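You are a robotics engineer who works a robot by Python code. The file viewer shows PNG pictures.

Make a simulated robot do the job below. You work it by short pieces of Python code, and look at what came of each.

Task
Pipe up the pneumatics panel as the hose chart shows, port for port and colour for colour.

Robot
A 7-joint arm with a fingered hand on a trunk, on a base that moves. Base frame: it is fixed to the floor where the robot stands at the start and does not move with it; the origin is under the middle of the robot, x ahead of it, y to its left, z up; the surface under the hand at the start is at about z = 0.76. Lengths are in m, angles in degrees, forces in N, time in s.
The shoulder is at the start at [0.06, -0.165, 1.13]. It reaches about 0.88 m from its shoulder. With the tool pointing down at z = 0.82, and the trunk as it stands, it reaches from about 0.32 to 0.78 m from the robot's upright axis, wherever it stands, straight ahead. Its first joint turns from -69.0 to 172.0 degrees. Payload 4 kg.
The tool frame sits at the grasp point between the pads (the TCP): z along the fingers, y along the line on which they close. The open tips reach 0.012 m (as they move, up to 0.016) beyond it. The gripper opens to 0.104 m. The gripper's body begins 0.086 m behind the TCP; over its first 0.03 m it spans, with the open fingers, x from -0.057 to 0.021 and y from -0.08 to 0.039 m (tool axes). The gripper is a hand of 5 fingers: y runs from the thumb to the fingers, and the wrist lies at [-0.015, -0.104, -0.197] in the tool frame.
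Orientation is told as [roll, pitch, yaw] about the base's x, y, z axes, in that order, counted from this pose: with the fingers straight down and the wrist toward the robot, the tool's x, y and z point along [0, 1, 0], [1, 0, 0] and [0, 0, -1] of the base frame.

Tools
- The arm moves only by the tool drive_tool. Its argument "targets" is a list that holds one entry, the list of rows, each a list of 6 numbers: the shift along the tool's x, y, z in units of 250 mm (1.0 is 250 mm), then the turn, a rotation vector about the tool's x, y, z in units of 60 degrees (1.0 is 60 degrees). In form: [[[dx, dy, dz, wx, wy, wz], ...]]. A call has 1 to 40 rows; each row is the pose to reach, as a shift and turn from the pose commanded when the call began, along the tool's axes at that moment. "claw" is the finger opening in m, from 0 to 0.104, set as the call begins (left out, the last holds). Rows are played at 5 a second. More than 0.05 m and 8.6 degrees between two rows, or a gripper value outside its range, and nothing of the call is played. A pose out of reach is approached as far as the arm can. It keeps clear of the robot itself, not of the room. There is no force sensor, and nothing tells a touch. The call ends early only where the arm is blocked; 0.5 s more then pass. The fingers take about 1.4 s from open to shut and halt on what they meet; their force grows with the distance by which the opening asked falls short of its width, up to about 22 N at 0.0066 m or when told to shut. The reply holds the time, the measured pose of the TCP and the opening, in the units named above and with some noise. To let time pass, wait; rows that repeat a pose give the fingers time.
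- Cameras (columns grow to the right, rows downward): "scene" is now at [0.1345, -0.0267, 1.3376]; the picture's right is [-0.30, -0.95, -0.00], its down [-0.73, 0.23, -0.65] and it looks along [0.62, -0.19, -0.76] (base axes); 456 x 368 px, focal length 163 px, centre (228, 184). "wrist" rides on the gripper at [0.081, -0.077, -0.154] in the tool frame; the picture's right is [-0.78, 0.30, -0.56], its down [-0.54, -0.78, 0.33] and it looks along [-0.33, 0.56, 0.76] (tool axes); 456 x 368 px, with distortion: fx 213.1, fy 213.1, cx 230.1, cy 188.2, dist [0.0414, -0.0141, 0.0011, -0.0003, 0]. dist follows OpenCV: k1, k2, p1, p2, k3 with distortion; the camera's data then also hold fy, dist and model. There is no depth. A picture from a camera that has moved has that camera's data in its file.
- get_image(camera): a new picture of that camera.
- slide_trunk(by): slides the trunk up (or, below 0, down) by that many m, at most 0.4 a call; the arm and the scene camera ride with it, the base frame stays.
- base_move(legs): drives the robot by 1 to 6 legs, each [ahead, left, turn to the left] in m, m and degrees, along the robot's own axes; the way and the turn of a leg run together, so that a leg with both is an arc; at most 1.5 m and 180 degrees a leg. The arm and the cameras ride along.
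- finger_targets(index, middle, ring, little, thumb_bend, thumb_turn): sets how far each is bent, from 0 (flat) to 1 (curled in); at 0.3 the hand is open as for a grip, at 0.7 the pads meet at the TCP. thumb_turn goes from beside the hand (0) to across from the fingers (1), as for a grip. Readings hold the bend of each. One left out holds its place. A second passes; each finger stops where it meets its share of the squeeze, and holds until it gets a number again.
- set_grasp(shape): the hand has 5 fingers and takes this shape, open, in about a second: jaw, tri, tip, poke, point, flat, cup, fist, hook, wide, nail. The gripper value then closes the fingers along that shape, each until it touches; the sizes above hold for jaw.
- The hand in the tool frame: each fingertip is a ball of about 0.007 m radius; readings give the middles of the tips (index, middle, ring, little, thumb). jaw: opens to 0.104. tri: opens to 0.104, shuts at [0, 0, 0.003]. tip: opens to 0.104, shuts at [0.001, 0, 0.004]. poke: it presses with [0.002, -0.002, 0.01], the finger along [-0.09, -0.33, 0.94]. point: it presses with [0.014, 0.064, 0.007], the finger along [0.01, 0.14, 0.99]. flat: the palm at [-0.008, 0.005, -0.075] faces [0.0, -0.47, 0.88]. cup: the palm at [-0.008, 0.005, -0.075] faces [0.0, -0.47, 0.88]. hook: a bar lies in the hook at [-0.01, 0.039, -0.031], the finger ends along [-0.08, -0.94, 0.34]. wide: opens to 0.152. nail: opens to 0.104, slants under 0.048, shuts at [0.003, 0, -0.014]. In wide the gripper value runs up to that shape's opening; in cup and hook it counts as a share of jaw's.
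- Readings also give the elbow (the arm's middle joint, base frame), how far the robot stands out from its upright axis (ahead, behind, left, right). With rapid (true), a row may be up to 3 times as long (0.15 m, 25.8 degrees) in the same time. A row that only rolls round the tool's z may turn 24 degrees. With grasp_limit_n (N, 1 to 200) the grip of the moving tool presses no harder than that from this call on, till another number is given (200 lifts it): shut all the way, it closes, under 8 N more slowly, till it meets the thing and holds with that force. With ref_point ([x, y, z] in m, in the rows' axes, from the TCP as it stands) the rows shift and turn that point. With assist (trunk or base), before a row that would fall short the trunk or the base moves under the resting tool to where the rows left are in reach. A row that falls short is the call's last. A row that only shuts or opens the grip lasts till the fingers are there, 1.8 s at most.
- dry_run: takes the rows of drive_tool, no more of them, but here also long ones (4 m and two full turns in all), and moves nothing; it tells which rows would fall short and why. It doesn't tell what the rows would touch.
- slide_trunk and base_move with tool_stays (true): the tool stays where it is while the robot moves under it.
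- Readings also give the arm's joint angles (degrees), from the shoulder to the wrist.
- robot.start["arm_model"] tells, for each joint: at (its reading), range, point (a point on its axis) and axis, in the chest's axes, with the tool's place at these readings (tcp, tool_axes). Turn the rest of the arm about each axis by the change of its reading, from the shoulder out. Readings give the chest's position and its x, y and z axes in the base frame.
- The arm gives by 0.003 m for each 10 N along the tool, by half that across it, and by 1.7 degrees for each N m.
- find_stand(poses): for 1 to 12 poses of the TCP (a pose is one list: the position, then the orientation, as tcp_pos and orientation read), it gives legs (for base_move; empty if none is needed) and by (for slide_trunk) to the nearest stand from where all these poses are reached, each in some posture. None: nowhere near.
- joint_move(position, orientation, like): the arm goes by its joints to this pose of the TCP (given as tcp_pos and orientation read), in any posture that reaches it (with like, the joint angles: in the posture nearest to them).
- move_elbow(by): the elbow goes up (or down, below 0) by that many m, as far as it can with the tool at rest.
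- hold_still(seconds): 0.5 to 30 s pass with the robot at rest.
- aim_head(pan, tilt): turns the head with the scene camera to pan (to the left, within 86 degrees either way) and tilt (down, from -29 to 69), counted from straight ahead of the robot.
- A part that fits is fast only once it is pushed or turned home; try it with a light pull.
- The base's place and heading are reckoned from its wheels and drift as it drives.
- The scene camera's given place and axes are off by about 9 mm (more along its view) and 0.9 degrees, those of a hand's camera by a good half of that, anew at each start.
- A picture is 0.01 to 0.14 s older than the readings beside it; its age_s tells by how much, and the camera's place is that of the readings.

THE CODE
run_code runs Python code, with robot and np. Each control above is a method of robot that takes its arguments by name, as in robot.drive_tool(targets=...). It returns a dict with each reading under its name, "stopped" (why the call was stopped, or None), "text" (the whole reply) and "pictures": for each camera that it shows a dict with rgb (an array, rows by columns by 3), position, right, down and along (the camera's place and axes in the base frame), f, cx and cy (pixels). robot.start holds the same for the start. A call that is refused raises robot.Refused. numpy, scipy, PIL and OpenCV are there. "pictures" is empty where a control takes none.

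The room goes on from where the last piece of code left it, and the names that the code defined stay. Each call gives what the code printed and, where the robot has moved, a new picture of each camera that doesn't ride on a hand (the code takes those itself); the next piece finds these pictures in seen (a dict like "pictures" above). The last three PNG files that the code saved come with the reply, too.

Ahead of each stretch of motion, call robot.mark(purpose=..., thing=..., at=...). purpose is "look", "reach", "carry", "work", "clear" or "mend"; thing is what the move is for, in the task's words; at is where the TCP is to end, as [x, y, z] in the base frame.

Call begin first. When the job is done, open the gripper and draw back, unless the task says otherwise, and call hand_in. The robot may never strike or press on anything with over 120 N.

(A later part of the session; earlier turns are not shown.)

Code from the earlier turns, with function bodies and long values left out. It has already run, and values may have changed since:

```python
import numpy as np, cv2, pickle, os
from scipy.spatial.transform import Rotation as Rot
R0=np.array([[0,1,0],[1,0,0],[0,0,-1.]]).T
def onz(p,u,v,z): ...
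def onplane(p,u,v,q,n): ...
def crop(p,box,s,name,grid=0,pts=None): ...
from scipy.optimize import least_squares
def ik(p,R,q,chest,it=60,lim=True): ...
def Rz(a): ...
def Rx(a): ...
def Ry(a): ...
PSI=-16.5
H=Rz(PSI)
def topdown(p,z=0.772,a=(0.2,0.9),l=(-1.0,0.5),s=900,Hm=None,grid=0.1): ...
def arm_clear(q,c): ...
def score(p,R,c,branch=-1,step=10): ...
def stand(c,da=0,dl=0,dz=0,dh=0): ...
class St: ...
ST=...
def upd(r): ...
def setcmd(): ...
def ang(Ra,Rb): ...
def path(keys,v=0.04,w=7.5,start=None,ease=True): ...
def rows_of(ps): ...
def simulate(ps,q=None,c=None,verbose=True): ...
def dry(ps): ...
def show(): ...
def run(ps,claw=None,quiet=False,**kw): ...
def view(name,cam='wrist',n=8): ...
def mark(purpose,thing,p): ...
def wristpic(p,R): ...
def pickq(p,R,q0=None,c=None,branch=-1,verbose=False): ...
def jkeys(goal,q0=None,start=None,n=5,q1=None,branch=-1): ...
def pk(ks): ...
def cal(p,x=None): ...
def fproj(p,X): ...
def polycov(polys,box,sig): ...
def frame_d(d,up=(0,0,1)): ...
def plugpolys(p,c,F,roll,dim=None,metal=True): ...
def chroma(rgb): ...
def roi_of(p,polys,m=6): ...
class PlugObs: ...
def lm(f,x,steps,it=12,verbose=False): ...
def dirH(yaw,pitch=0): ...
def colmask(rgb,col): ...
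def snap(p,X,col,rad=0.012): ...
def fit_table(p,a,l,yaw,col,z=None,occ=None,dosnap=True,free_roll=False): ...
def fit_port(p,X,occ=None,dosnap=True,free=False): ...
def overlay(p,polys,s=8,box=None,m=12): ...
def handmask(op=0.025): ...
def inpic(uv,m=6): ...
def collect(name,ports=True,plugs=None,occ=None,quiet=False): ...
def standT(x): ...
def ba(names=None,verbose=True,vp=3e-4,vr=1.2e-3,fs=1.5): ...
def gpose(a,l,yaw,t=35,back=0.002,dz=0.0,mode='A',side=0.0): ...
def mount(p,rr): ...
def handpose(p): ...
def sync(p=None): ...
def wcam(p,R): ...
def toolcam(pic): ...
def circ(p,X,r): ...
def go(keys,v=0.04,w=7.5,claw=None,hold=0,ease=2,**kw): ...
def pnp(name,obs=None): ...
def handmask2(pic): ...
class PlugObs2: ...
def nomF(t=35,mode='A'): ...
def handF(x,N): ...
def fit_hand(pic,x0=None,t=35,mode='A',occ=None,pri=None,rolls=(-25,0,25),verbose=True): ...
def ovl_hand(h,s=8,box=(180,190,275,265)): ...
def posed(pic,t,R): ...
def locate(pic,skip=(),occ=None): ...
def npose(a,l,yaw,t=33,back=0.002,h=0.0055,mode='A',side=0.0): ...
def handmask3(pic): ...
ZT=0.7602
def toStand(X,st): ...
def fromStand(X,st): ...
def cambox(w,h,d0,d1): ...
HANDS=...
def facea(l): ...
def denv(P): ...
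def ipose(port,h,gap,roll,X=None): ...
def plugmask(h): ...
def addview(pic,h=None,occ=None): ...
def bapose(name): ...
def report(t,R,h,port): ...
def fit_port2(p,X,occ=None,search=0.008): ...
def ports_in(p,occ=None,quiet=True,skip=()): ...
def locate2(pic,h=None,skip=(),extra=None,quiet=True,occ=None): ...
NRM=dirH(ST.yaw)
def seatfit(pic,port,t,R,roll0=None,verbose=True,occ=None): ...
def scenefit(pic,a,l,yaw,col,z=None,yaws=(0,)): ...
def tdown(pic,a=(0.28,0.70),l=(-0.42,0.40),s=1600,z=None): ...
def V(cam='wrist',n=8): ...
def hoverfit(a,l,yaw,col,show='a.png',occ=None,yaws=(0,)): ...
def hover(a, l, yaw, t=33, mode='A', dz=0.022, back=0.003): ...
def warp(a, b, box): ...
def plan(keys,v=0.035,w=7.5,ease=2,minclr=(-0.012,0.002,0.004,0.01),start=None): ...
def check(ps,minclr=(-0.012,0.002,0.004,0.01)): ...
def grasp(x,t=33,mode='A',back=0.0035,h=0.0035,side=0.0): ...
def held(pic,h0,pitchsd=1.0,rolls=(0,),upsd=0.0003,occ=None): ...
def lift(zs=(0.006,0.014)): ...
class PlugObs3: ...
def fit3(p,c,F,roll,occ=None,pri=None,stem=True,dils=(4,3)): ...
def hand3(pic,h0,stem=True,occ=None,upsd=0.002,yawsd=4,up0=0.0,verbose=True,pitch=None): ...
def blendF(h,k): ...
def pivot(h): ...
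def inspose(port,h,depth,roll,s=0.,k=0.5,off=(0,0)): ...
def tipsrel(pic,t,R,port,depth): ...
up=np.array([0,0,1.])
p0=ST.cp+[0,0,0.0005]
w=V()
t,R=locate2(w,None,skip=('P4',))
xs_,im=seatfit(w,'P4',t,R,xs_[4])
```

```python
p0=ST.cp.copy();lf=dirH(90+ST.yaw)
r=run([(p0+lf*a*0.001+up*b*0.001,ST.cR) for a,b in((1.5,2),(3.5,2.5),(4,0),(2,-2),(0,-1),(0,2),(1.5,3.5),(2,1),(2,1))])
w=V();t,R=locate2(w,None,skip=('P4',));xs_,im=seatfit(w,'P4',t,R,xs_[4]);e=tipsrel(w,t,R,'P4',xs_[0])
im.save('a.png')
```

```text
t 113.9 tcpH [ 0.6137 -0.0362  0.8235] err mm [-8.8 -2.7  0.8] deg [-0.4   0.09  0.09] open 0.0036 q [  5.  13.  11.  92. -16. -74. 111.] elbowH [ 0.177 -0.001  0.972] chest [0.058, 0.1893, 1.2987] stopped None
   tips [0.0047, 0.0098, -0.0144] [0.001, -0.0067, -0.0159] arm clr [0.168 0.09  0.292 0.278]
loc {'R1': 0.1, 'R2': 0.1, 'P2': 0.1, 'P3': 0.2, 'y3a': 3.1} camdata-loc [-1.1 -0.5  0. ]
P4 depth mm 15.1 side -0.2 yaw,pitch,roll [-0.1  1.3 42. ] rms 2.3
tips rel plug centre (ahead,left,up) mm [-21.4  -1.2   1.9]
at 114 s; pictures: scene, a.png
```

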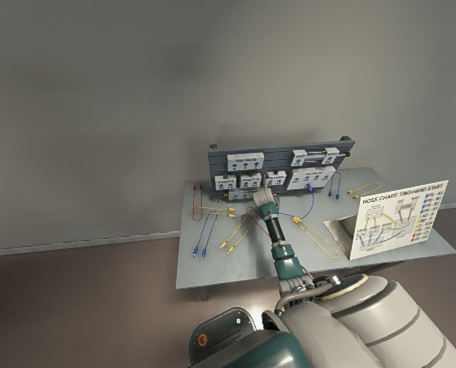

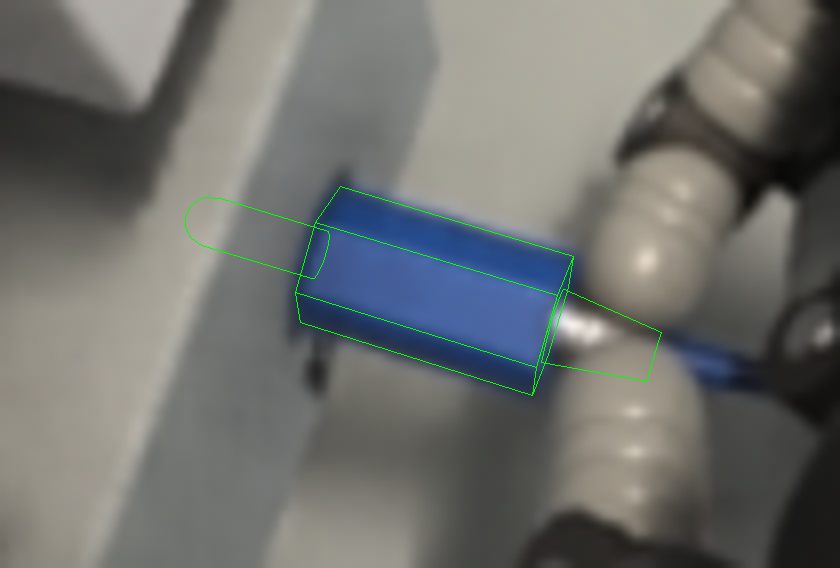

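```python
mark('work','check the blue plug in P4 with a light pull',ST.cp-NRM*0.018)
p0=ST.cp.copy()
r=run([(p0-NRM*s,ST.cR) for s in(0.006,0.011,0.015,0.018,0.018)],claw=0.0,grasp_limit_n=10)
w=V();t,R=locate2(w,None,skip=('P4',));xs_,im=seatfit(w,'P4',t,R,xs_[4]);e=tipsrel(w,t,R,'P4',xs_[0])
ST.seated['P4']='b';ST.moved|={'y3a','y3b'}
s=V('scene');tdown(s).save('b.png');im.save('a.png')
p=cal(ST.views['W42'])
for uv in((310,110.5),(350,132.5),(380,149),(440,180)):
    print([(H.T@onplane(p,*uv,H@[facea(-0.14)+d,-0.14,0],NRM)).round(4) for d in(0.033,0.036)])
for vn,uv in(('W42',(352,134.5)),('W42',(369,146.5))):print(H.T@onz(cal(ST.views[vn]),*uv,ST.zp))
```

```text
t 115.3 tcpH [ 0.6077 -0.033   0.8244] err mm [3.3 0.9 1.7] deg [-0.1  -0.2   0.61] open 0.0 q [  3.  13.  11.  94. -16. -74. 112.] elbowH [ 0.166 -0.005  0.971] chest [0.0634, 0.1874, 1.3002] stopped None
   tips [0.0038, 0.0085, -0.0136] [0.004, -0.0045, -0.0151] arm clr [0.17  0.099 0.293 0.287]
loc {'B2': 0.3, 'R1': 0.2, 'R2': 0.1, 'P2': 0.1, 'P3': 0.1, 'y3a': 3.8} camdata-loc [-1.2 -0.7 -0.1]
P4 depth mm 15.1 side 0.1 yaw,pitch,roll [-2.4  1.2 40.5] rms 2.1
tips rel plug centre (ahead,left,up) mm [-26.9   1.3   2. ]
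[array([ 0.6755, -0.0753,  0.7858]), array([ 0.6785, -0.074 ,  0.7838])]
[array([ 0.6765, -0.1302,  0.7861]), array([ 0.6795, -0.1297,  0.7841])]
[array([ 0.6772, -0.1657,  0.7862]), array([ 0.6802, -0.1656,  0.7841])]
[array([ 0.6782, -0.224 ,  0.788 ]), array([ 0.6812, -0.2246,  0.786 ])]
[ 0.7049 -0.1284  0.7659]
[ 0.701  -0.1536  0.7659]
at 115 s; pictures: scene, b.png, a.png
```

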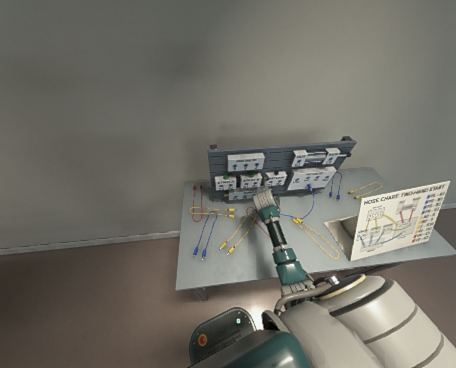

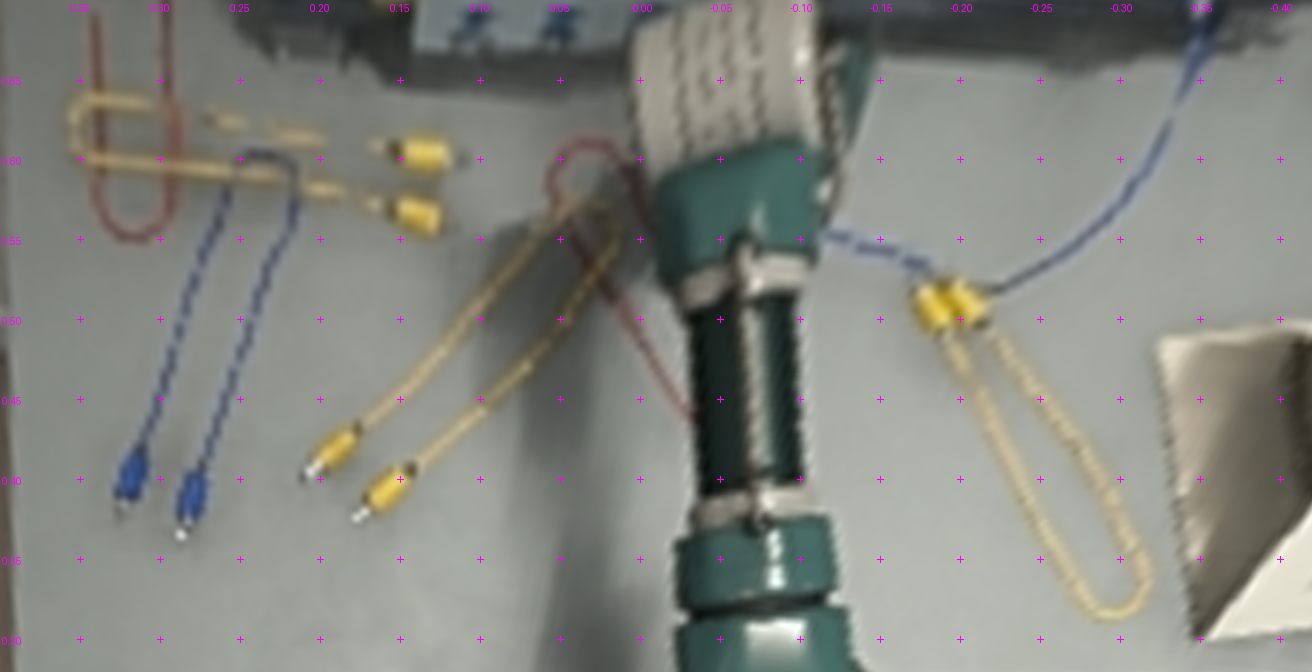

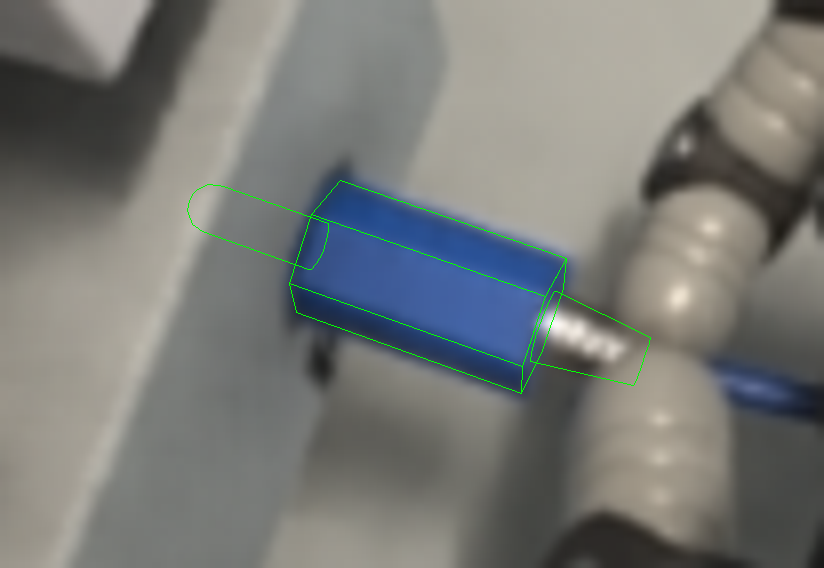

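```python
mark('clear','blue plug in P4',ST.cp+[0,0,0.03])
r=run([(ST.cp,ST.cR)],claw=0.026,quiet=True)
sync()
def palmR(p,yaw=0,roll=0,f=45):
    # tool axes with the finger axis (f degrees from tool z toward y) pitched p below level
    return Rz(PSI+yaw)@Ry(p)@Rx(roll)@Ry(-(90-f))@R0
print(H.T@palmR(0)@[0,0.707,0.707],H.T@palmR(0)[:,0])
g=(H@[0.515,-0.12,0.83],palmR(22))
k1=(ST.cp-NRM*0.02+[0,0,0.025],ST.cR)
ps=plan([k1,(H@[0.535,-0.085,0.855],Rot.from_matrix(ST.cR).as_matrix()@Rot.from_rotvec(0.55*Rot.from_matrix(ST.cR.T@g[1]).as_rotvec()).as_matrix()),g],minclr=(0,0.002,0.004,0.01))
q=ST.qend
for pH,pp_ in(([0.60,-0.10,0.76],10),([0.655,-0.09,0.745],5)):
    q,e=ik(H@pH,palmR(pp_),q,ST.ch);print(np.round(q),e,arm_clear(q,ST.ch).round(3))
```

```text
[ 0.9998 -0.      0.    ] [0. 1. 0.]
rows 18 hand [0.068 0.023 0.153 0.236] [17  0 17  0] arm [0.151 0.108 0.151 0.298] [16  0 16  0] margin 29.0 q [-37.  49.   8. 102. -20. -20.  77.] elbow [ 0.07 -0.22  1.11]
[-10.  22.  16.  73. -46.   6.  69.] 2.0670782845257132e-05 [0.041 0.157 0.165 0.369]
[  5.  14.  28.  55. -51.  20.  55.] 1.9782675919766712e-05 [0.009 0.108 0.189 0.322]
at 117 s; pictures: scene
```

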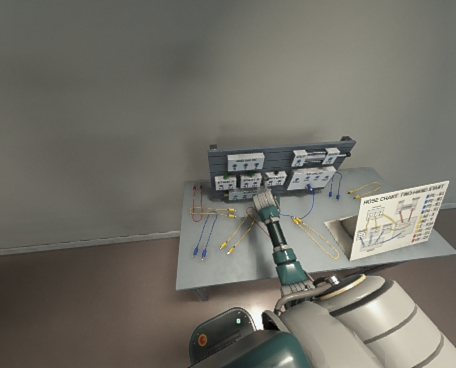

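```python
mark('reach','blue hose behind the panel',g[0])
if ST.ok:
    r=run(ps)
    r=robot.set_grasp(shape='flat');upd(r);print(r['bend'],r['fingertips'])
    w=V();s=V('scene');crop(w,(0,0,456,368),3,'a.png',20);crop(s,(200,150,340,290),8,'b.png',10)
```

```text
t 120.7 tcpH [ 0.5164 -0.1212  0.8315] err mm [ 1.4 -1.2  1.5] deg [-0.09 -0.1   0.06] open 0.026 q [-38.  49.   8. 102. -19. -20.  76.] elbowH [ 0.068 -0.221  1.116] chest [0.0614, 0.1866, 1.3001] stopped None
   tips [0.0022, 0.0198, -0.0152] [0.0029, -0.0205, -0.0149] arm clr [0.152 0.242 0.149 0.429]
[0.01, 0.05, 0.08, 0.14, 0.34, 0.17] [[0.0113, 0.0954, -0.0224], [-0.0111, 0.0989, -0.0126], [-0.032, 0.089, -0.0158], [-0.0555, 0.0673, -0.0283], [0.0465, 0.0532, -0.047]]
at 122 s; pictures: scene, a.png, b.png
```

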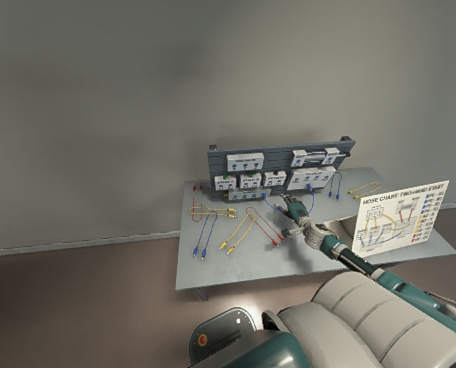

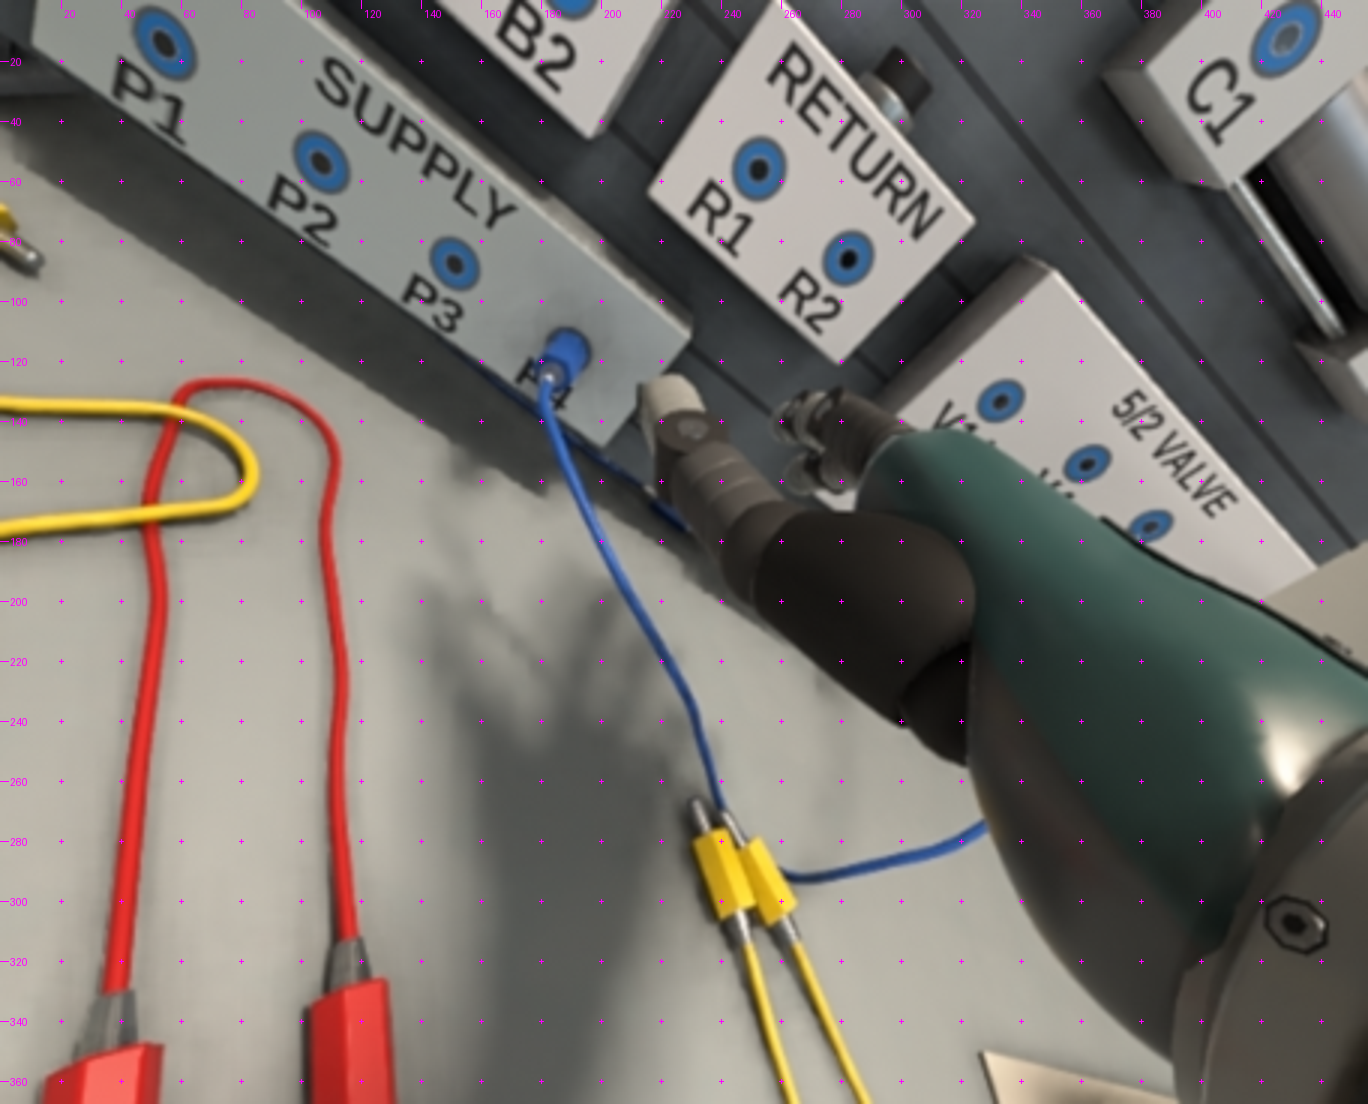

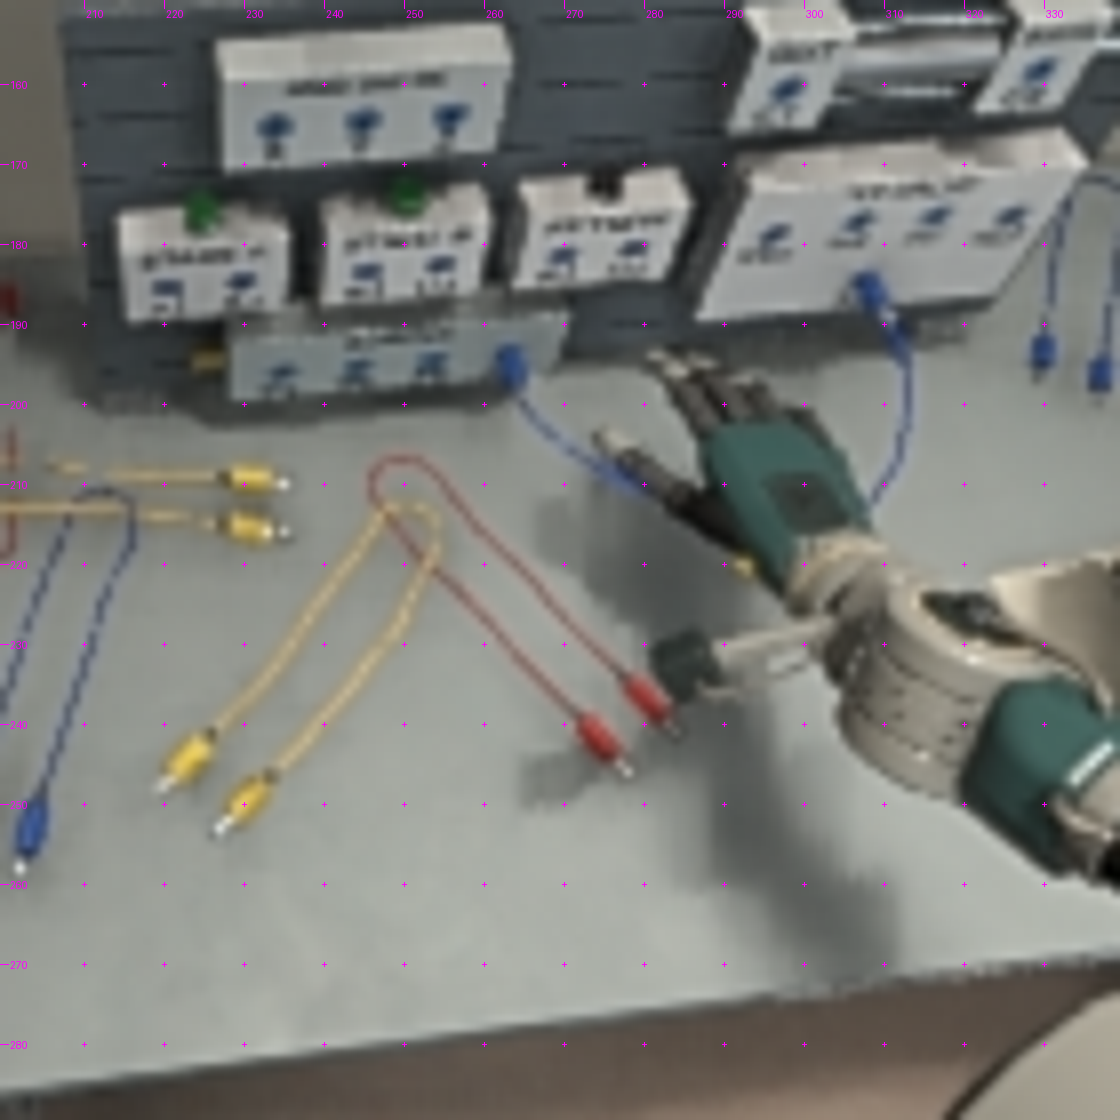

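```python
wF=w;pF=cal(wF)
g_=dict(wF);g_['rgb']=(255*(wF['rgb']/255.)**0.55).astype(np.uint8);crop(g_,(130,100,250,190),11,'a.png',10)
g2=dict(pF);g2['rgb']=g_['rgb'];topdown(g2,0.763,(0.48,0.78),(-0.26,0.12),3400,grid=0.02).save('b.png')
```

```text
at 122 s; pictures: a.png, b.png
```

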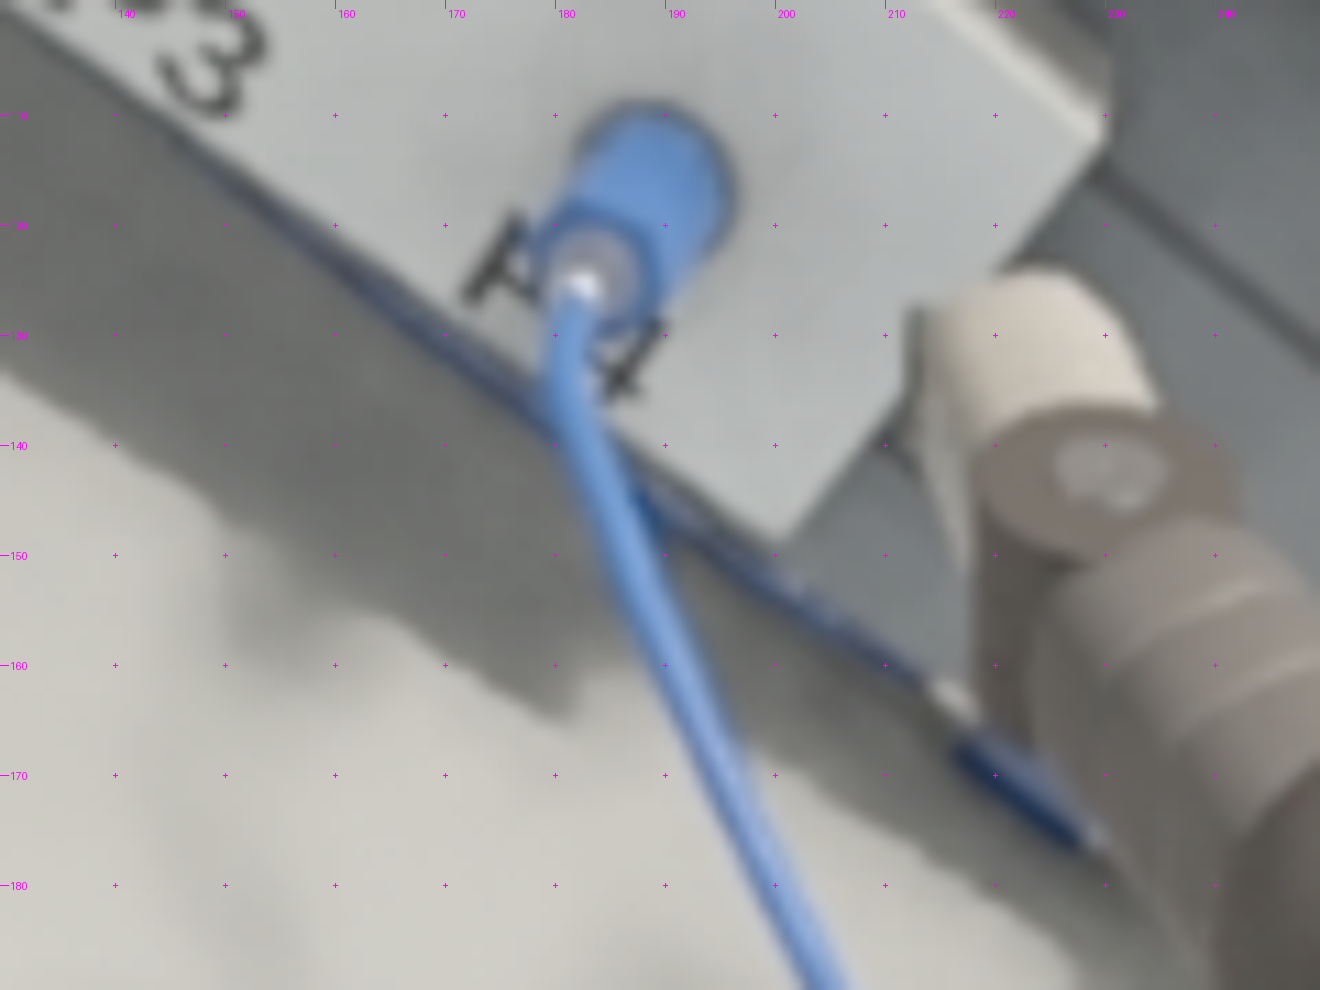

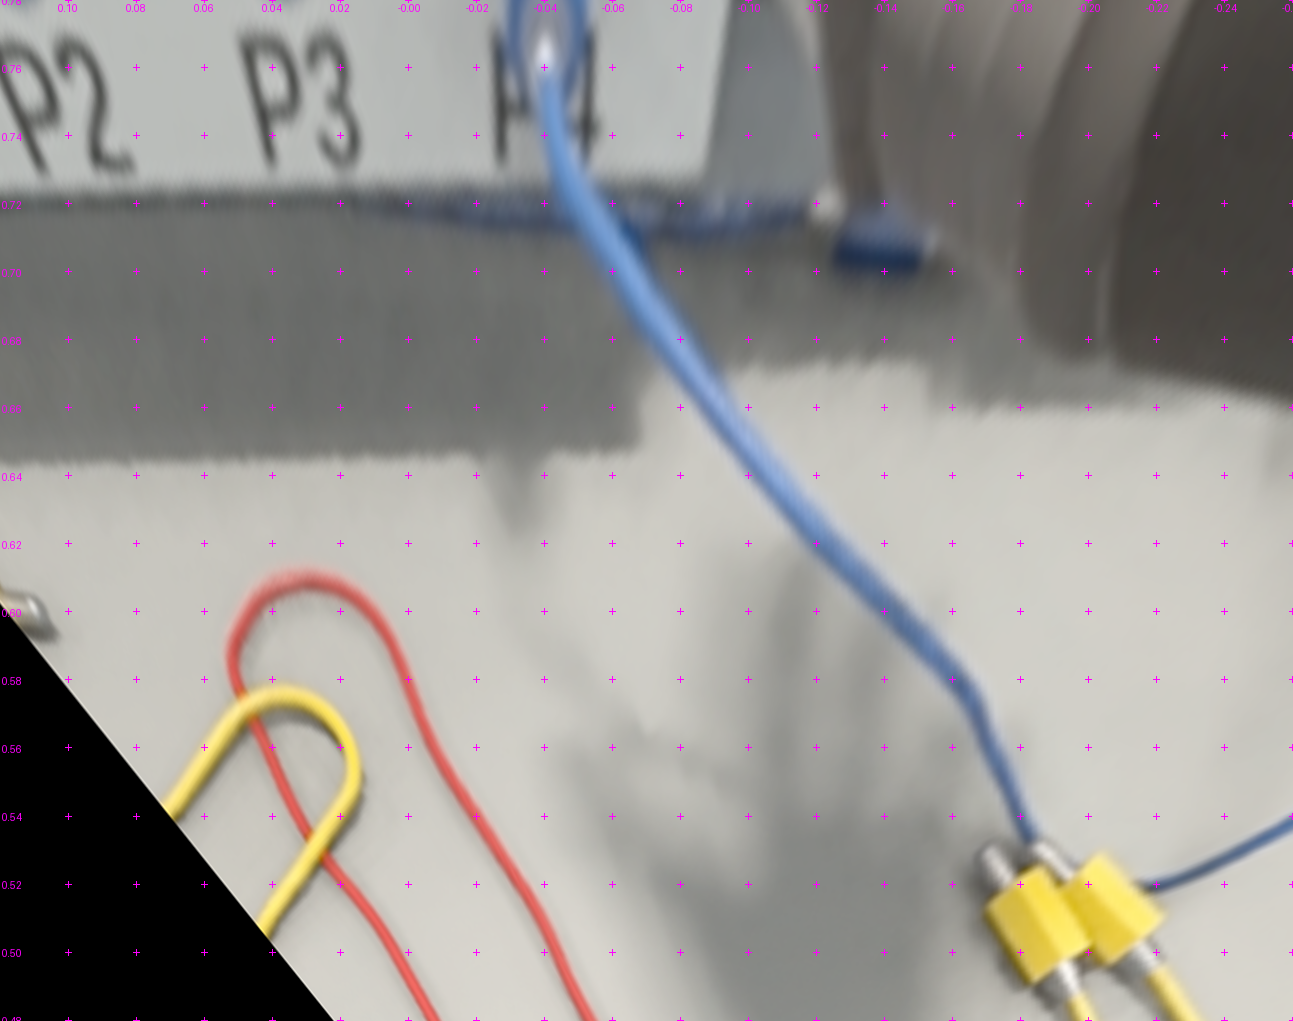

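```python
MT=np.array([-0.011,0.106,-0.02])
def flatpose(a,l,h,p,roll=0,yaw=0):
    R=palmR(p,yaw+ST.yaw,roll,f=62);return H@[a,l,ZT+h]-R@MT,R
FLAT=np.array([[0.011,0.095,-0.022,0.007],[-0.011,0.106,-0.02,0.007],[-0.033,0.1,-0.022,0.007],[-0.056,0.082,-0.033,0.007],[0.046,0.055,-0.047,0.009],[0.035,0.01,-0.072,0.013],[0.015,-0.03,-0.095,0.018],[0.008,0.03,-0.062,0.013],[-0.04,0.025,-0.066,0.013],[-0.015,-0.01,-0.095,0.022],[-0.015,-0.045,-0.125,0.036],[-0.015,-0.075,-0.16,0.042],[-0.015,-0.104,-0.197,0.058],[0.083,-0.081,-0.16,0.016]])
HANDS_N=HANDS.copy();HANDS=FLAT
sync()
print(H.T@(ST.cp+ST.cR@MT))
g=flatpose(0.625,0.005,0.02,6)
ps=plan([flatpose(0.585,-0.035,0.10,8),flatpose(0.595,0.003,0.05,7),g],v=0.03,minclr=(0.002,0.002,0.004,0.01))
if ST.ok:
    r=run(ps);print(r['bend'],r['fingertips'])
    w=V();g_=dict(w);g_['rgb']=(255*(w['rgb']/255.)**0.6).astype(np.uint8);crop(g_,(0,0,456,368),3,'a.png',20)
    t,R=handpose(w);print((t+np.array(r['fingertips'])@R.T)@H)
```

```text
[ 0.6045 -0.1316  0.8898]
rows 11 hand [0.011 0.015 0.165 0.198] [10  5  0 10] arm [0.046 0.183 0.163 0.406] [9 9 0 9] margin 29.0 q [-15.  28.  -9.  87. -36. -22.  72.] elbow [ 0.1  -0.11  1.  ]
t 124.1 tcpH [0.537  0.0137 0.7243] err mm [ 3.  -0.7  2.4] deg [ 0.   -0.1  -0.24] open 0.0959 q [-15.  29. -10.  87. -36. -22.  73.] elbowH [ 0.097 -0.112  1.006] chest [0.0618, 0.1892, 1.3001] stopped None
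   tips [0.0105, 0.0961, -0.0245] [0.0414, 0.0556, -0.0471] arm clr [0.048 0.182 0.275 0.405]
[0.0, 0.0, 0.0, 0.0, 0.7, 0.0] [[0.0105, 0.0961, -0.0245], [-0.0112, 0.1054, -0.0198], [-0.033, 0.0985, -0.0238], [-0.0553, 0.0759, -0.0353], [0.0414, 0.0556, -0.0471]]
[[ 0.6158  0.0248  0.7807]
 [ 0.6264  0.0032  0.7798]
 [ 0.6189 -0.0187  0.7809]
 [ 0.5939 -0.0414  0.783 ]
 [ 0.5693  0.055   0.7865]]
at 124 s; pictures: scene, a.png
```

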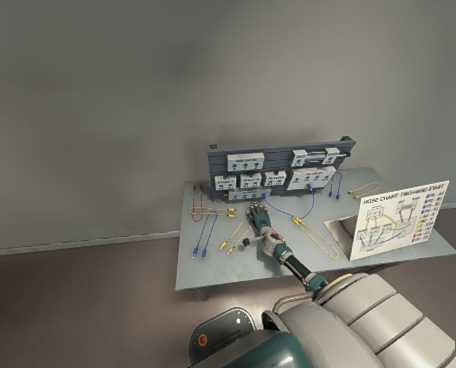

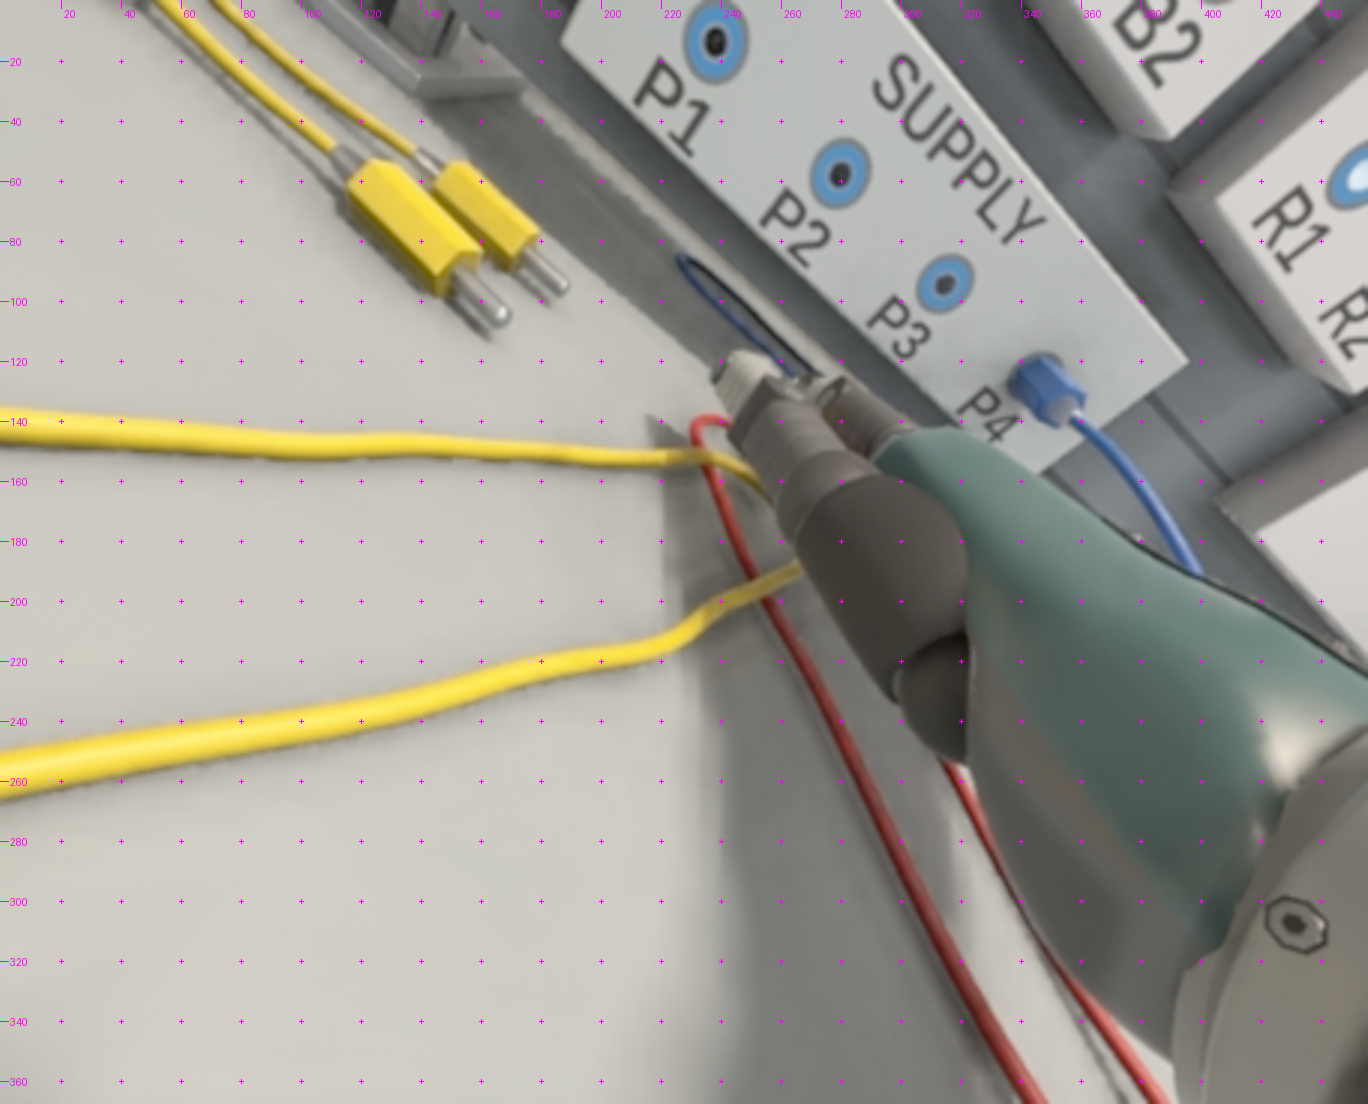

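```python
wG=w
m=np.zeros((368,456),np.uint8);cv2.fillPoly(m,[np.array([(235,125),(243,114),(285,122),(300,140),(456,200),(456,368),(380,368),(265,190)])],1);occF=m>0
def locate3(pic,occ,skip=()):
    global handmask3
    keep=handmask3;handmask3=lambda p:occ
    try:return locate2(pic,None,skip)
    finally:handmask3=keep
t,R=locate3(wG,occF);pc=posed(wG,t,R)
print((t+np.array(r['fingertips'])@R.T)@H)
crop(g_,(190,50,310,150),10,'a.png',10)
for uv in((227,86),(232,94),(240,103),(250,112.5),(258,119.5),(264,124.5)):print('near',(H.T@onz(pc,*uv,ZT+0.002)).round(3))
for uv in((232,88),(245,100),(260,114),(268,122)):print('far',(H.T@onz(pc,*uv,ZT+0.002)).round(3))
```

```text
loc {'P1': 0.1, 'P2': 0.0, 'P3': 0.1, 'y1a': 9.4, 'y1b': 3.6} camdata-loc [-0.3 -1.5 -0.4]
[[ 0.616   0.0263  0.7812]
 [ 0.6267  0.0048  0.7803]
 [ 0.6192 -0.0171  0.7813]
 [ 0.5943 -0.0398  0.7834]
 [ 0.5695  0.0565  0.787 ]]
near [0.751 0.079 0.762]
near [0.733 0.067 0.762]
near [0.724 0.052 0.762]
near [0.721 0.033 0.762]
near [0.721 0.017 0.762]
near [0.722 0.005 0.762]
far [0.764 0.07  0.762]
far [0.762 0.043 0.762]
far [0.759 0.011 0.762]
far [ 0.754 -0.007  0.762]
at 124 s; pictures: a.png
```

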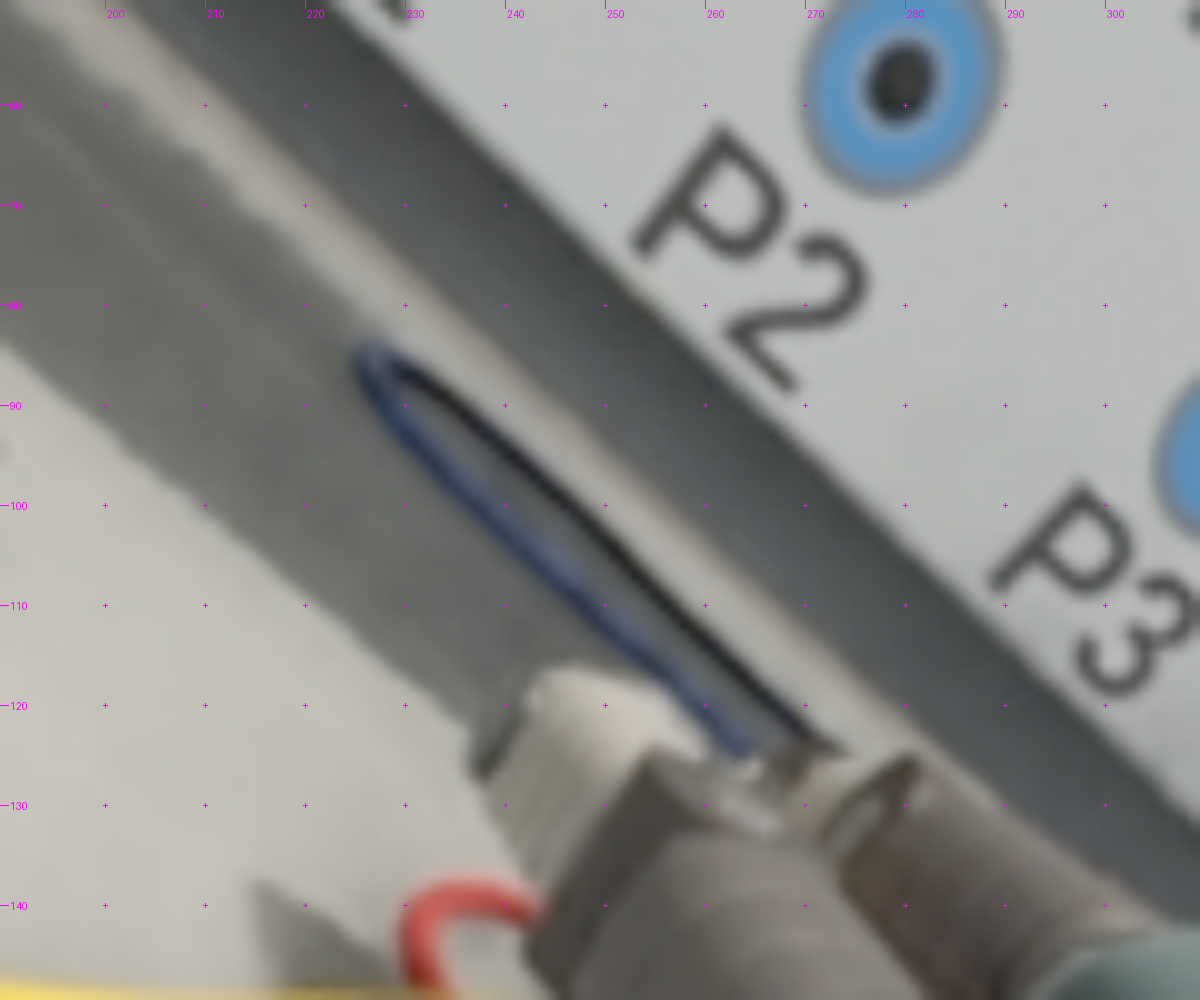

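```python
p42=cal(ST.views['W42'])
def f(x):
    out=[]
    for p_,uvs in((pc,((218,63),(250,91.5),(280,121.5))),(p42,((310,110.5),(350,132.5),(380,149)))):
        for uv in uvs:
            X=H.T@onplane(p_,*uv,H@[facea(0)+x[0],0,0],NRM);out.append(X[2]-x[1])
    return out
s_=least_squares(f,[0.035,0.785]);print(s_.x,np.round(s_.fun,4),facea(0))
MT=np.array([-0.0112,0.1054,-0.0198])
ST.cp,ST.cR=t,R
mark('work','rake the blue hose out from behind the panel',flatpose(0.738,0.005,0.013,3)[0])
ps=plan([flatpose(0.66,0.005,0.0135,3)],v=0.015,w=2,minclr=(0.0,-0.01,0.004,0.01))
if ST.ok:
    r=run(ps);w=V();t,R=locate3(w,occF);print((t+np.array(r['fingertips'])@R.T)@H,np.degrees(np.arcsin((R@[0,0.88,0.47])[2])))
    g_=dict(w);g_['rgb']=(255*(w['rgb']/255.)**0.6).astype(np.uint8);crop(g_,(170,50,350,200),7,'a.png',10)
```

```text
[0.0261 0.7907] [ 0.0002  0.001  -0.0012 -0.0002  0.0001  0.0001] 0.6411765911095176
rows 6 hand [ 0.004 -0.001  0.277  0.163] [5 5 0 5] arm [0.026 0.151 0.275 0.375] [4 4 0 4] margin 47.0 q [ -9.  24.  -6.  77. -43. -15.  75.] elbow [ 0.12 -0.08  0.99]
t 125.6 tcpH [0.5745 0.0127 0.7114] err mm [ 1.8 -1.9  0.2] deg [-0.09  0.1   0.02] open 0.0959 q [ -9.  24.  -6.  78. -43. -15.  74.] elbowH [ 0.117 -0.075  0.988] chest [0.0621, 0.1894, 1.3001] stopped None
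   tips [0.0105, 0.0961, -0.0245] [0.0414, 0.0556, -0.0471] arm clr [0.027 0.152 0.277 0.376]
loc {'P2': 0.1, 'P3': 0.1, 'y1a': 2.7, 'y1b': 5.1} camdata-loc [-0.3 -0.1  0.3]
[[ 0.6488  0.0261  0.7731]
 [ 0.6595  0.0046  0.7728]
 [ 0.6519 -0.0173  0.7736]
 [ 0.6269 -0.04    0.7745]
 [ 0.6021  0.0563  0.7764]] -3.2050521972002324
at 126 s; pictures: scene, a.png
```

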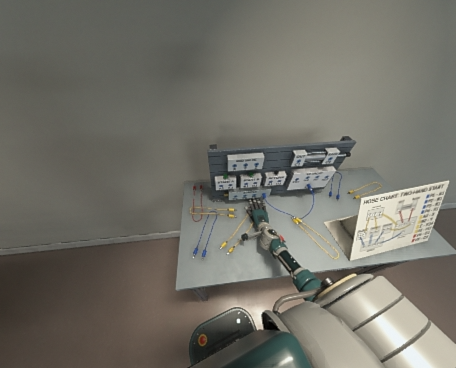

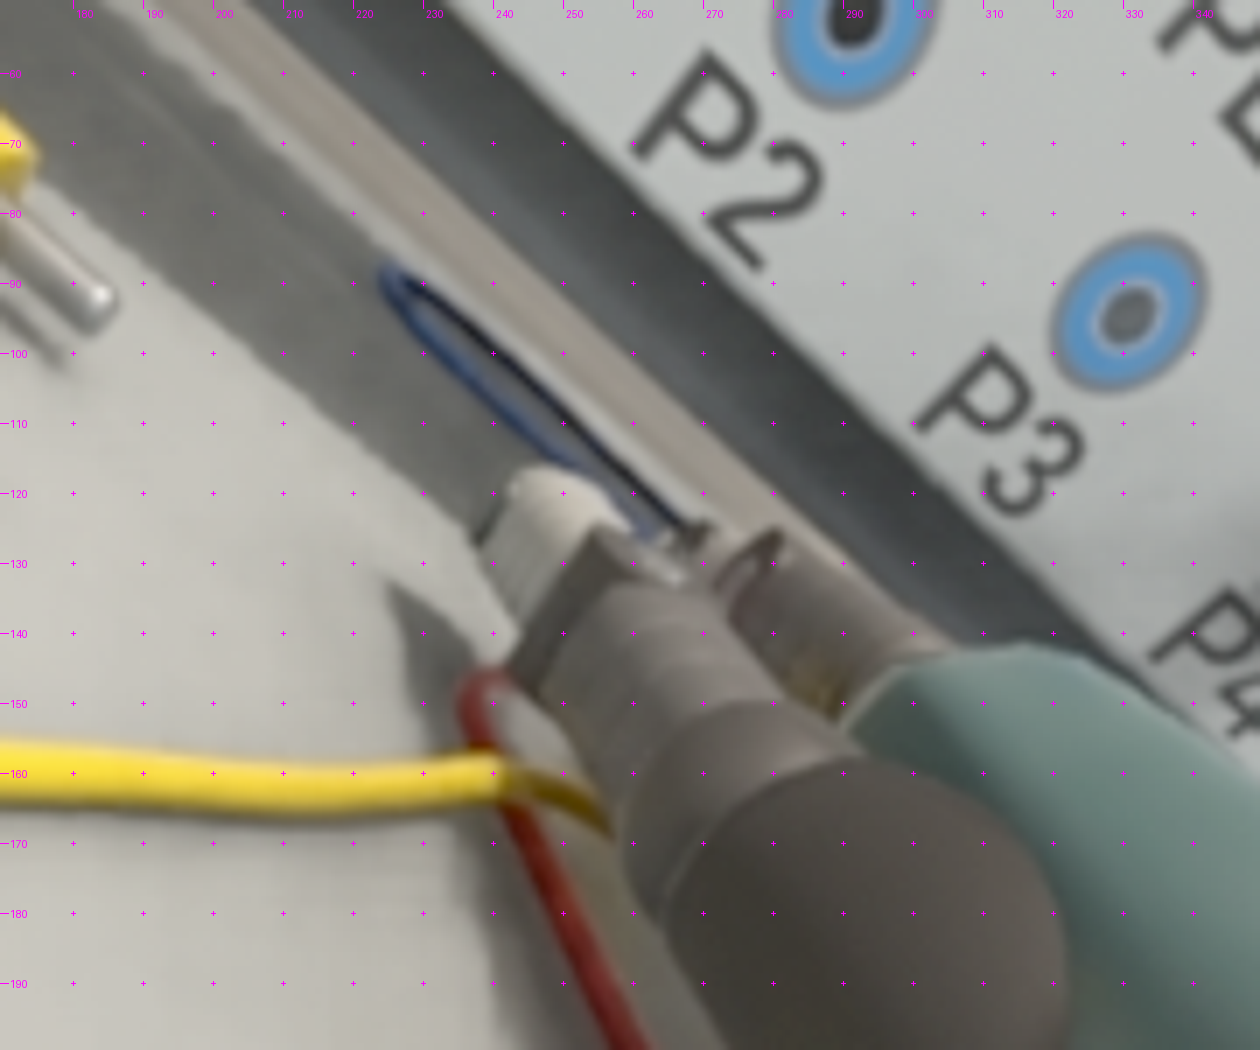

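```python
ST.cp,ST.cR=t,R
ps=path([flatpose(0.69,0.005,0.0145,3),flatpose(0.738,0.005,0.0145,3)],v=0.012,ease=2);dry(ps)
r=run(ps);w=V();t,R=locate3(w,occF);print(r['bend']);print((t+np.array(r['fingertips'])@R.T)@H,np.degrees(np.arcsin((R@[0,0.88,0.47])[2])))
g_=dict(w);g_['rgb']=(255*(w['rgb']/255.)**0.6).astype(np.uint8);crop(g_,(150,30,350,200),6,'a.png',10)
```

```text
dry: every row is in reach
fingertips at the last pose, as now bent (base frame): [[0.706, -0.181, 0.776], [0.71, -0.205, 0.776], [0.696, -0.224, 0.776], [0.666, -0.239, 0.778], [0.669, -0.14, 0.779]]
t 128.1 tcpH [0.6395 0.0127 0.7034] err mm [-11.1  -2.   -8.8] deg [-0.08 -0.4  -0.18] open 0.0 q [  3.  22.  -6.  62. -44. -10.  72.] elbowH [ 0.181 -0.05   0.986] chest [0.0608, 0.1871, 1.2991] stopped None
   tips [0.0114, 0.0972, -0.0248] [0.0414, 0.0556, -0.0471] arm clr [0.016 0.086 0.276 0.31 ]
loc {'P2': 0.2, 'P3': 0.2, 'y1a': 0.9, 'y1b': 0.5} camdata-loc [-0.7 -1.9 -1.1]
[0.0, 0.0, 0.01, 0.0, 0.32, 0.0]
[[ 0.7171  0.027   0.7656]
 [ 0.7285  0.006   0.7643]
 [ 0.718  -0.0175  0.7645]
 [ 0.6945 -0.0401  0.7657]
 [ 0.6695  0.0562  0.768 ]] -2.710962341268793
at 128 s; pictures: scene, a.png
```

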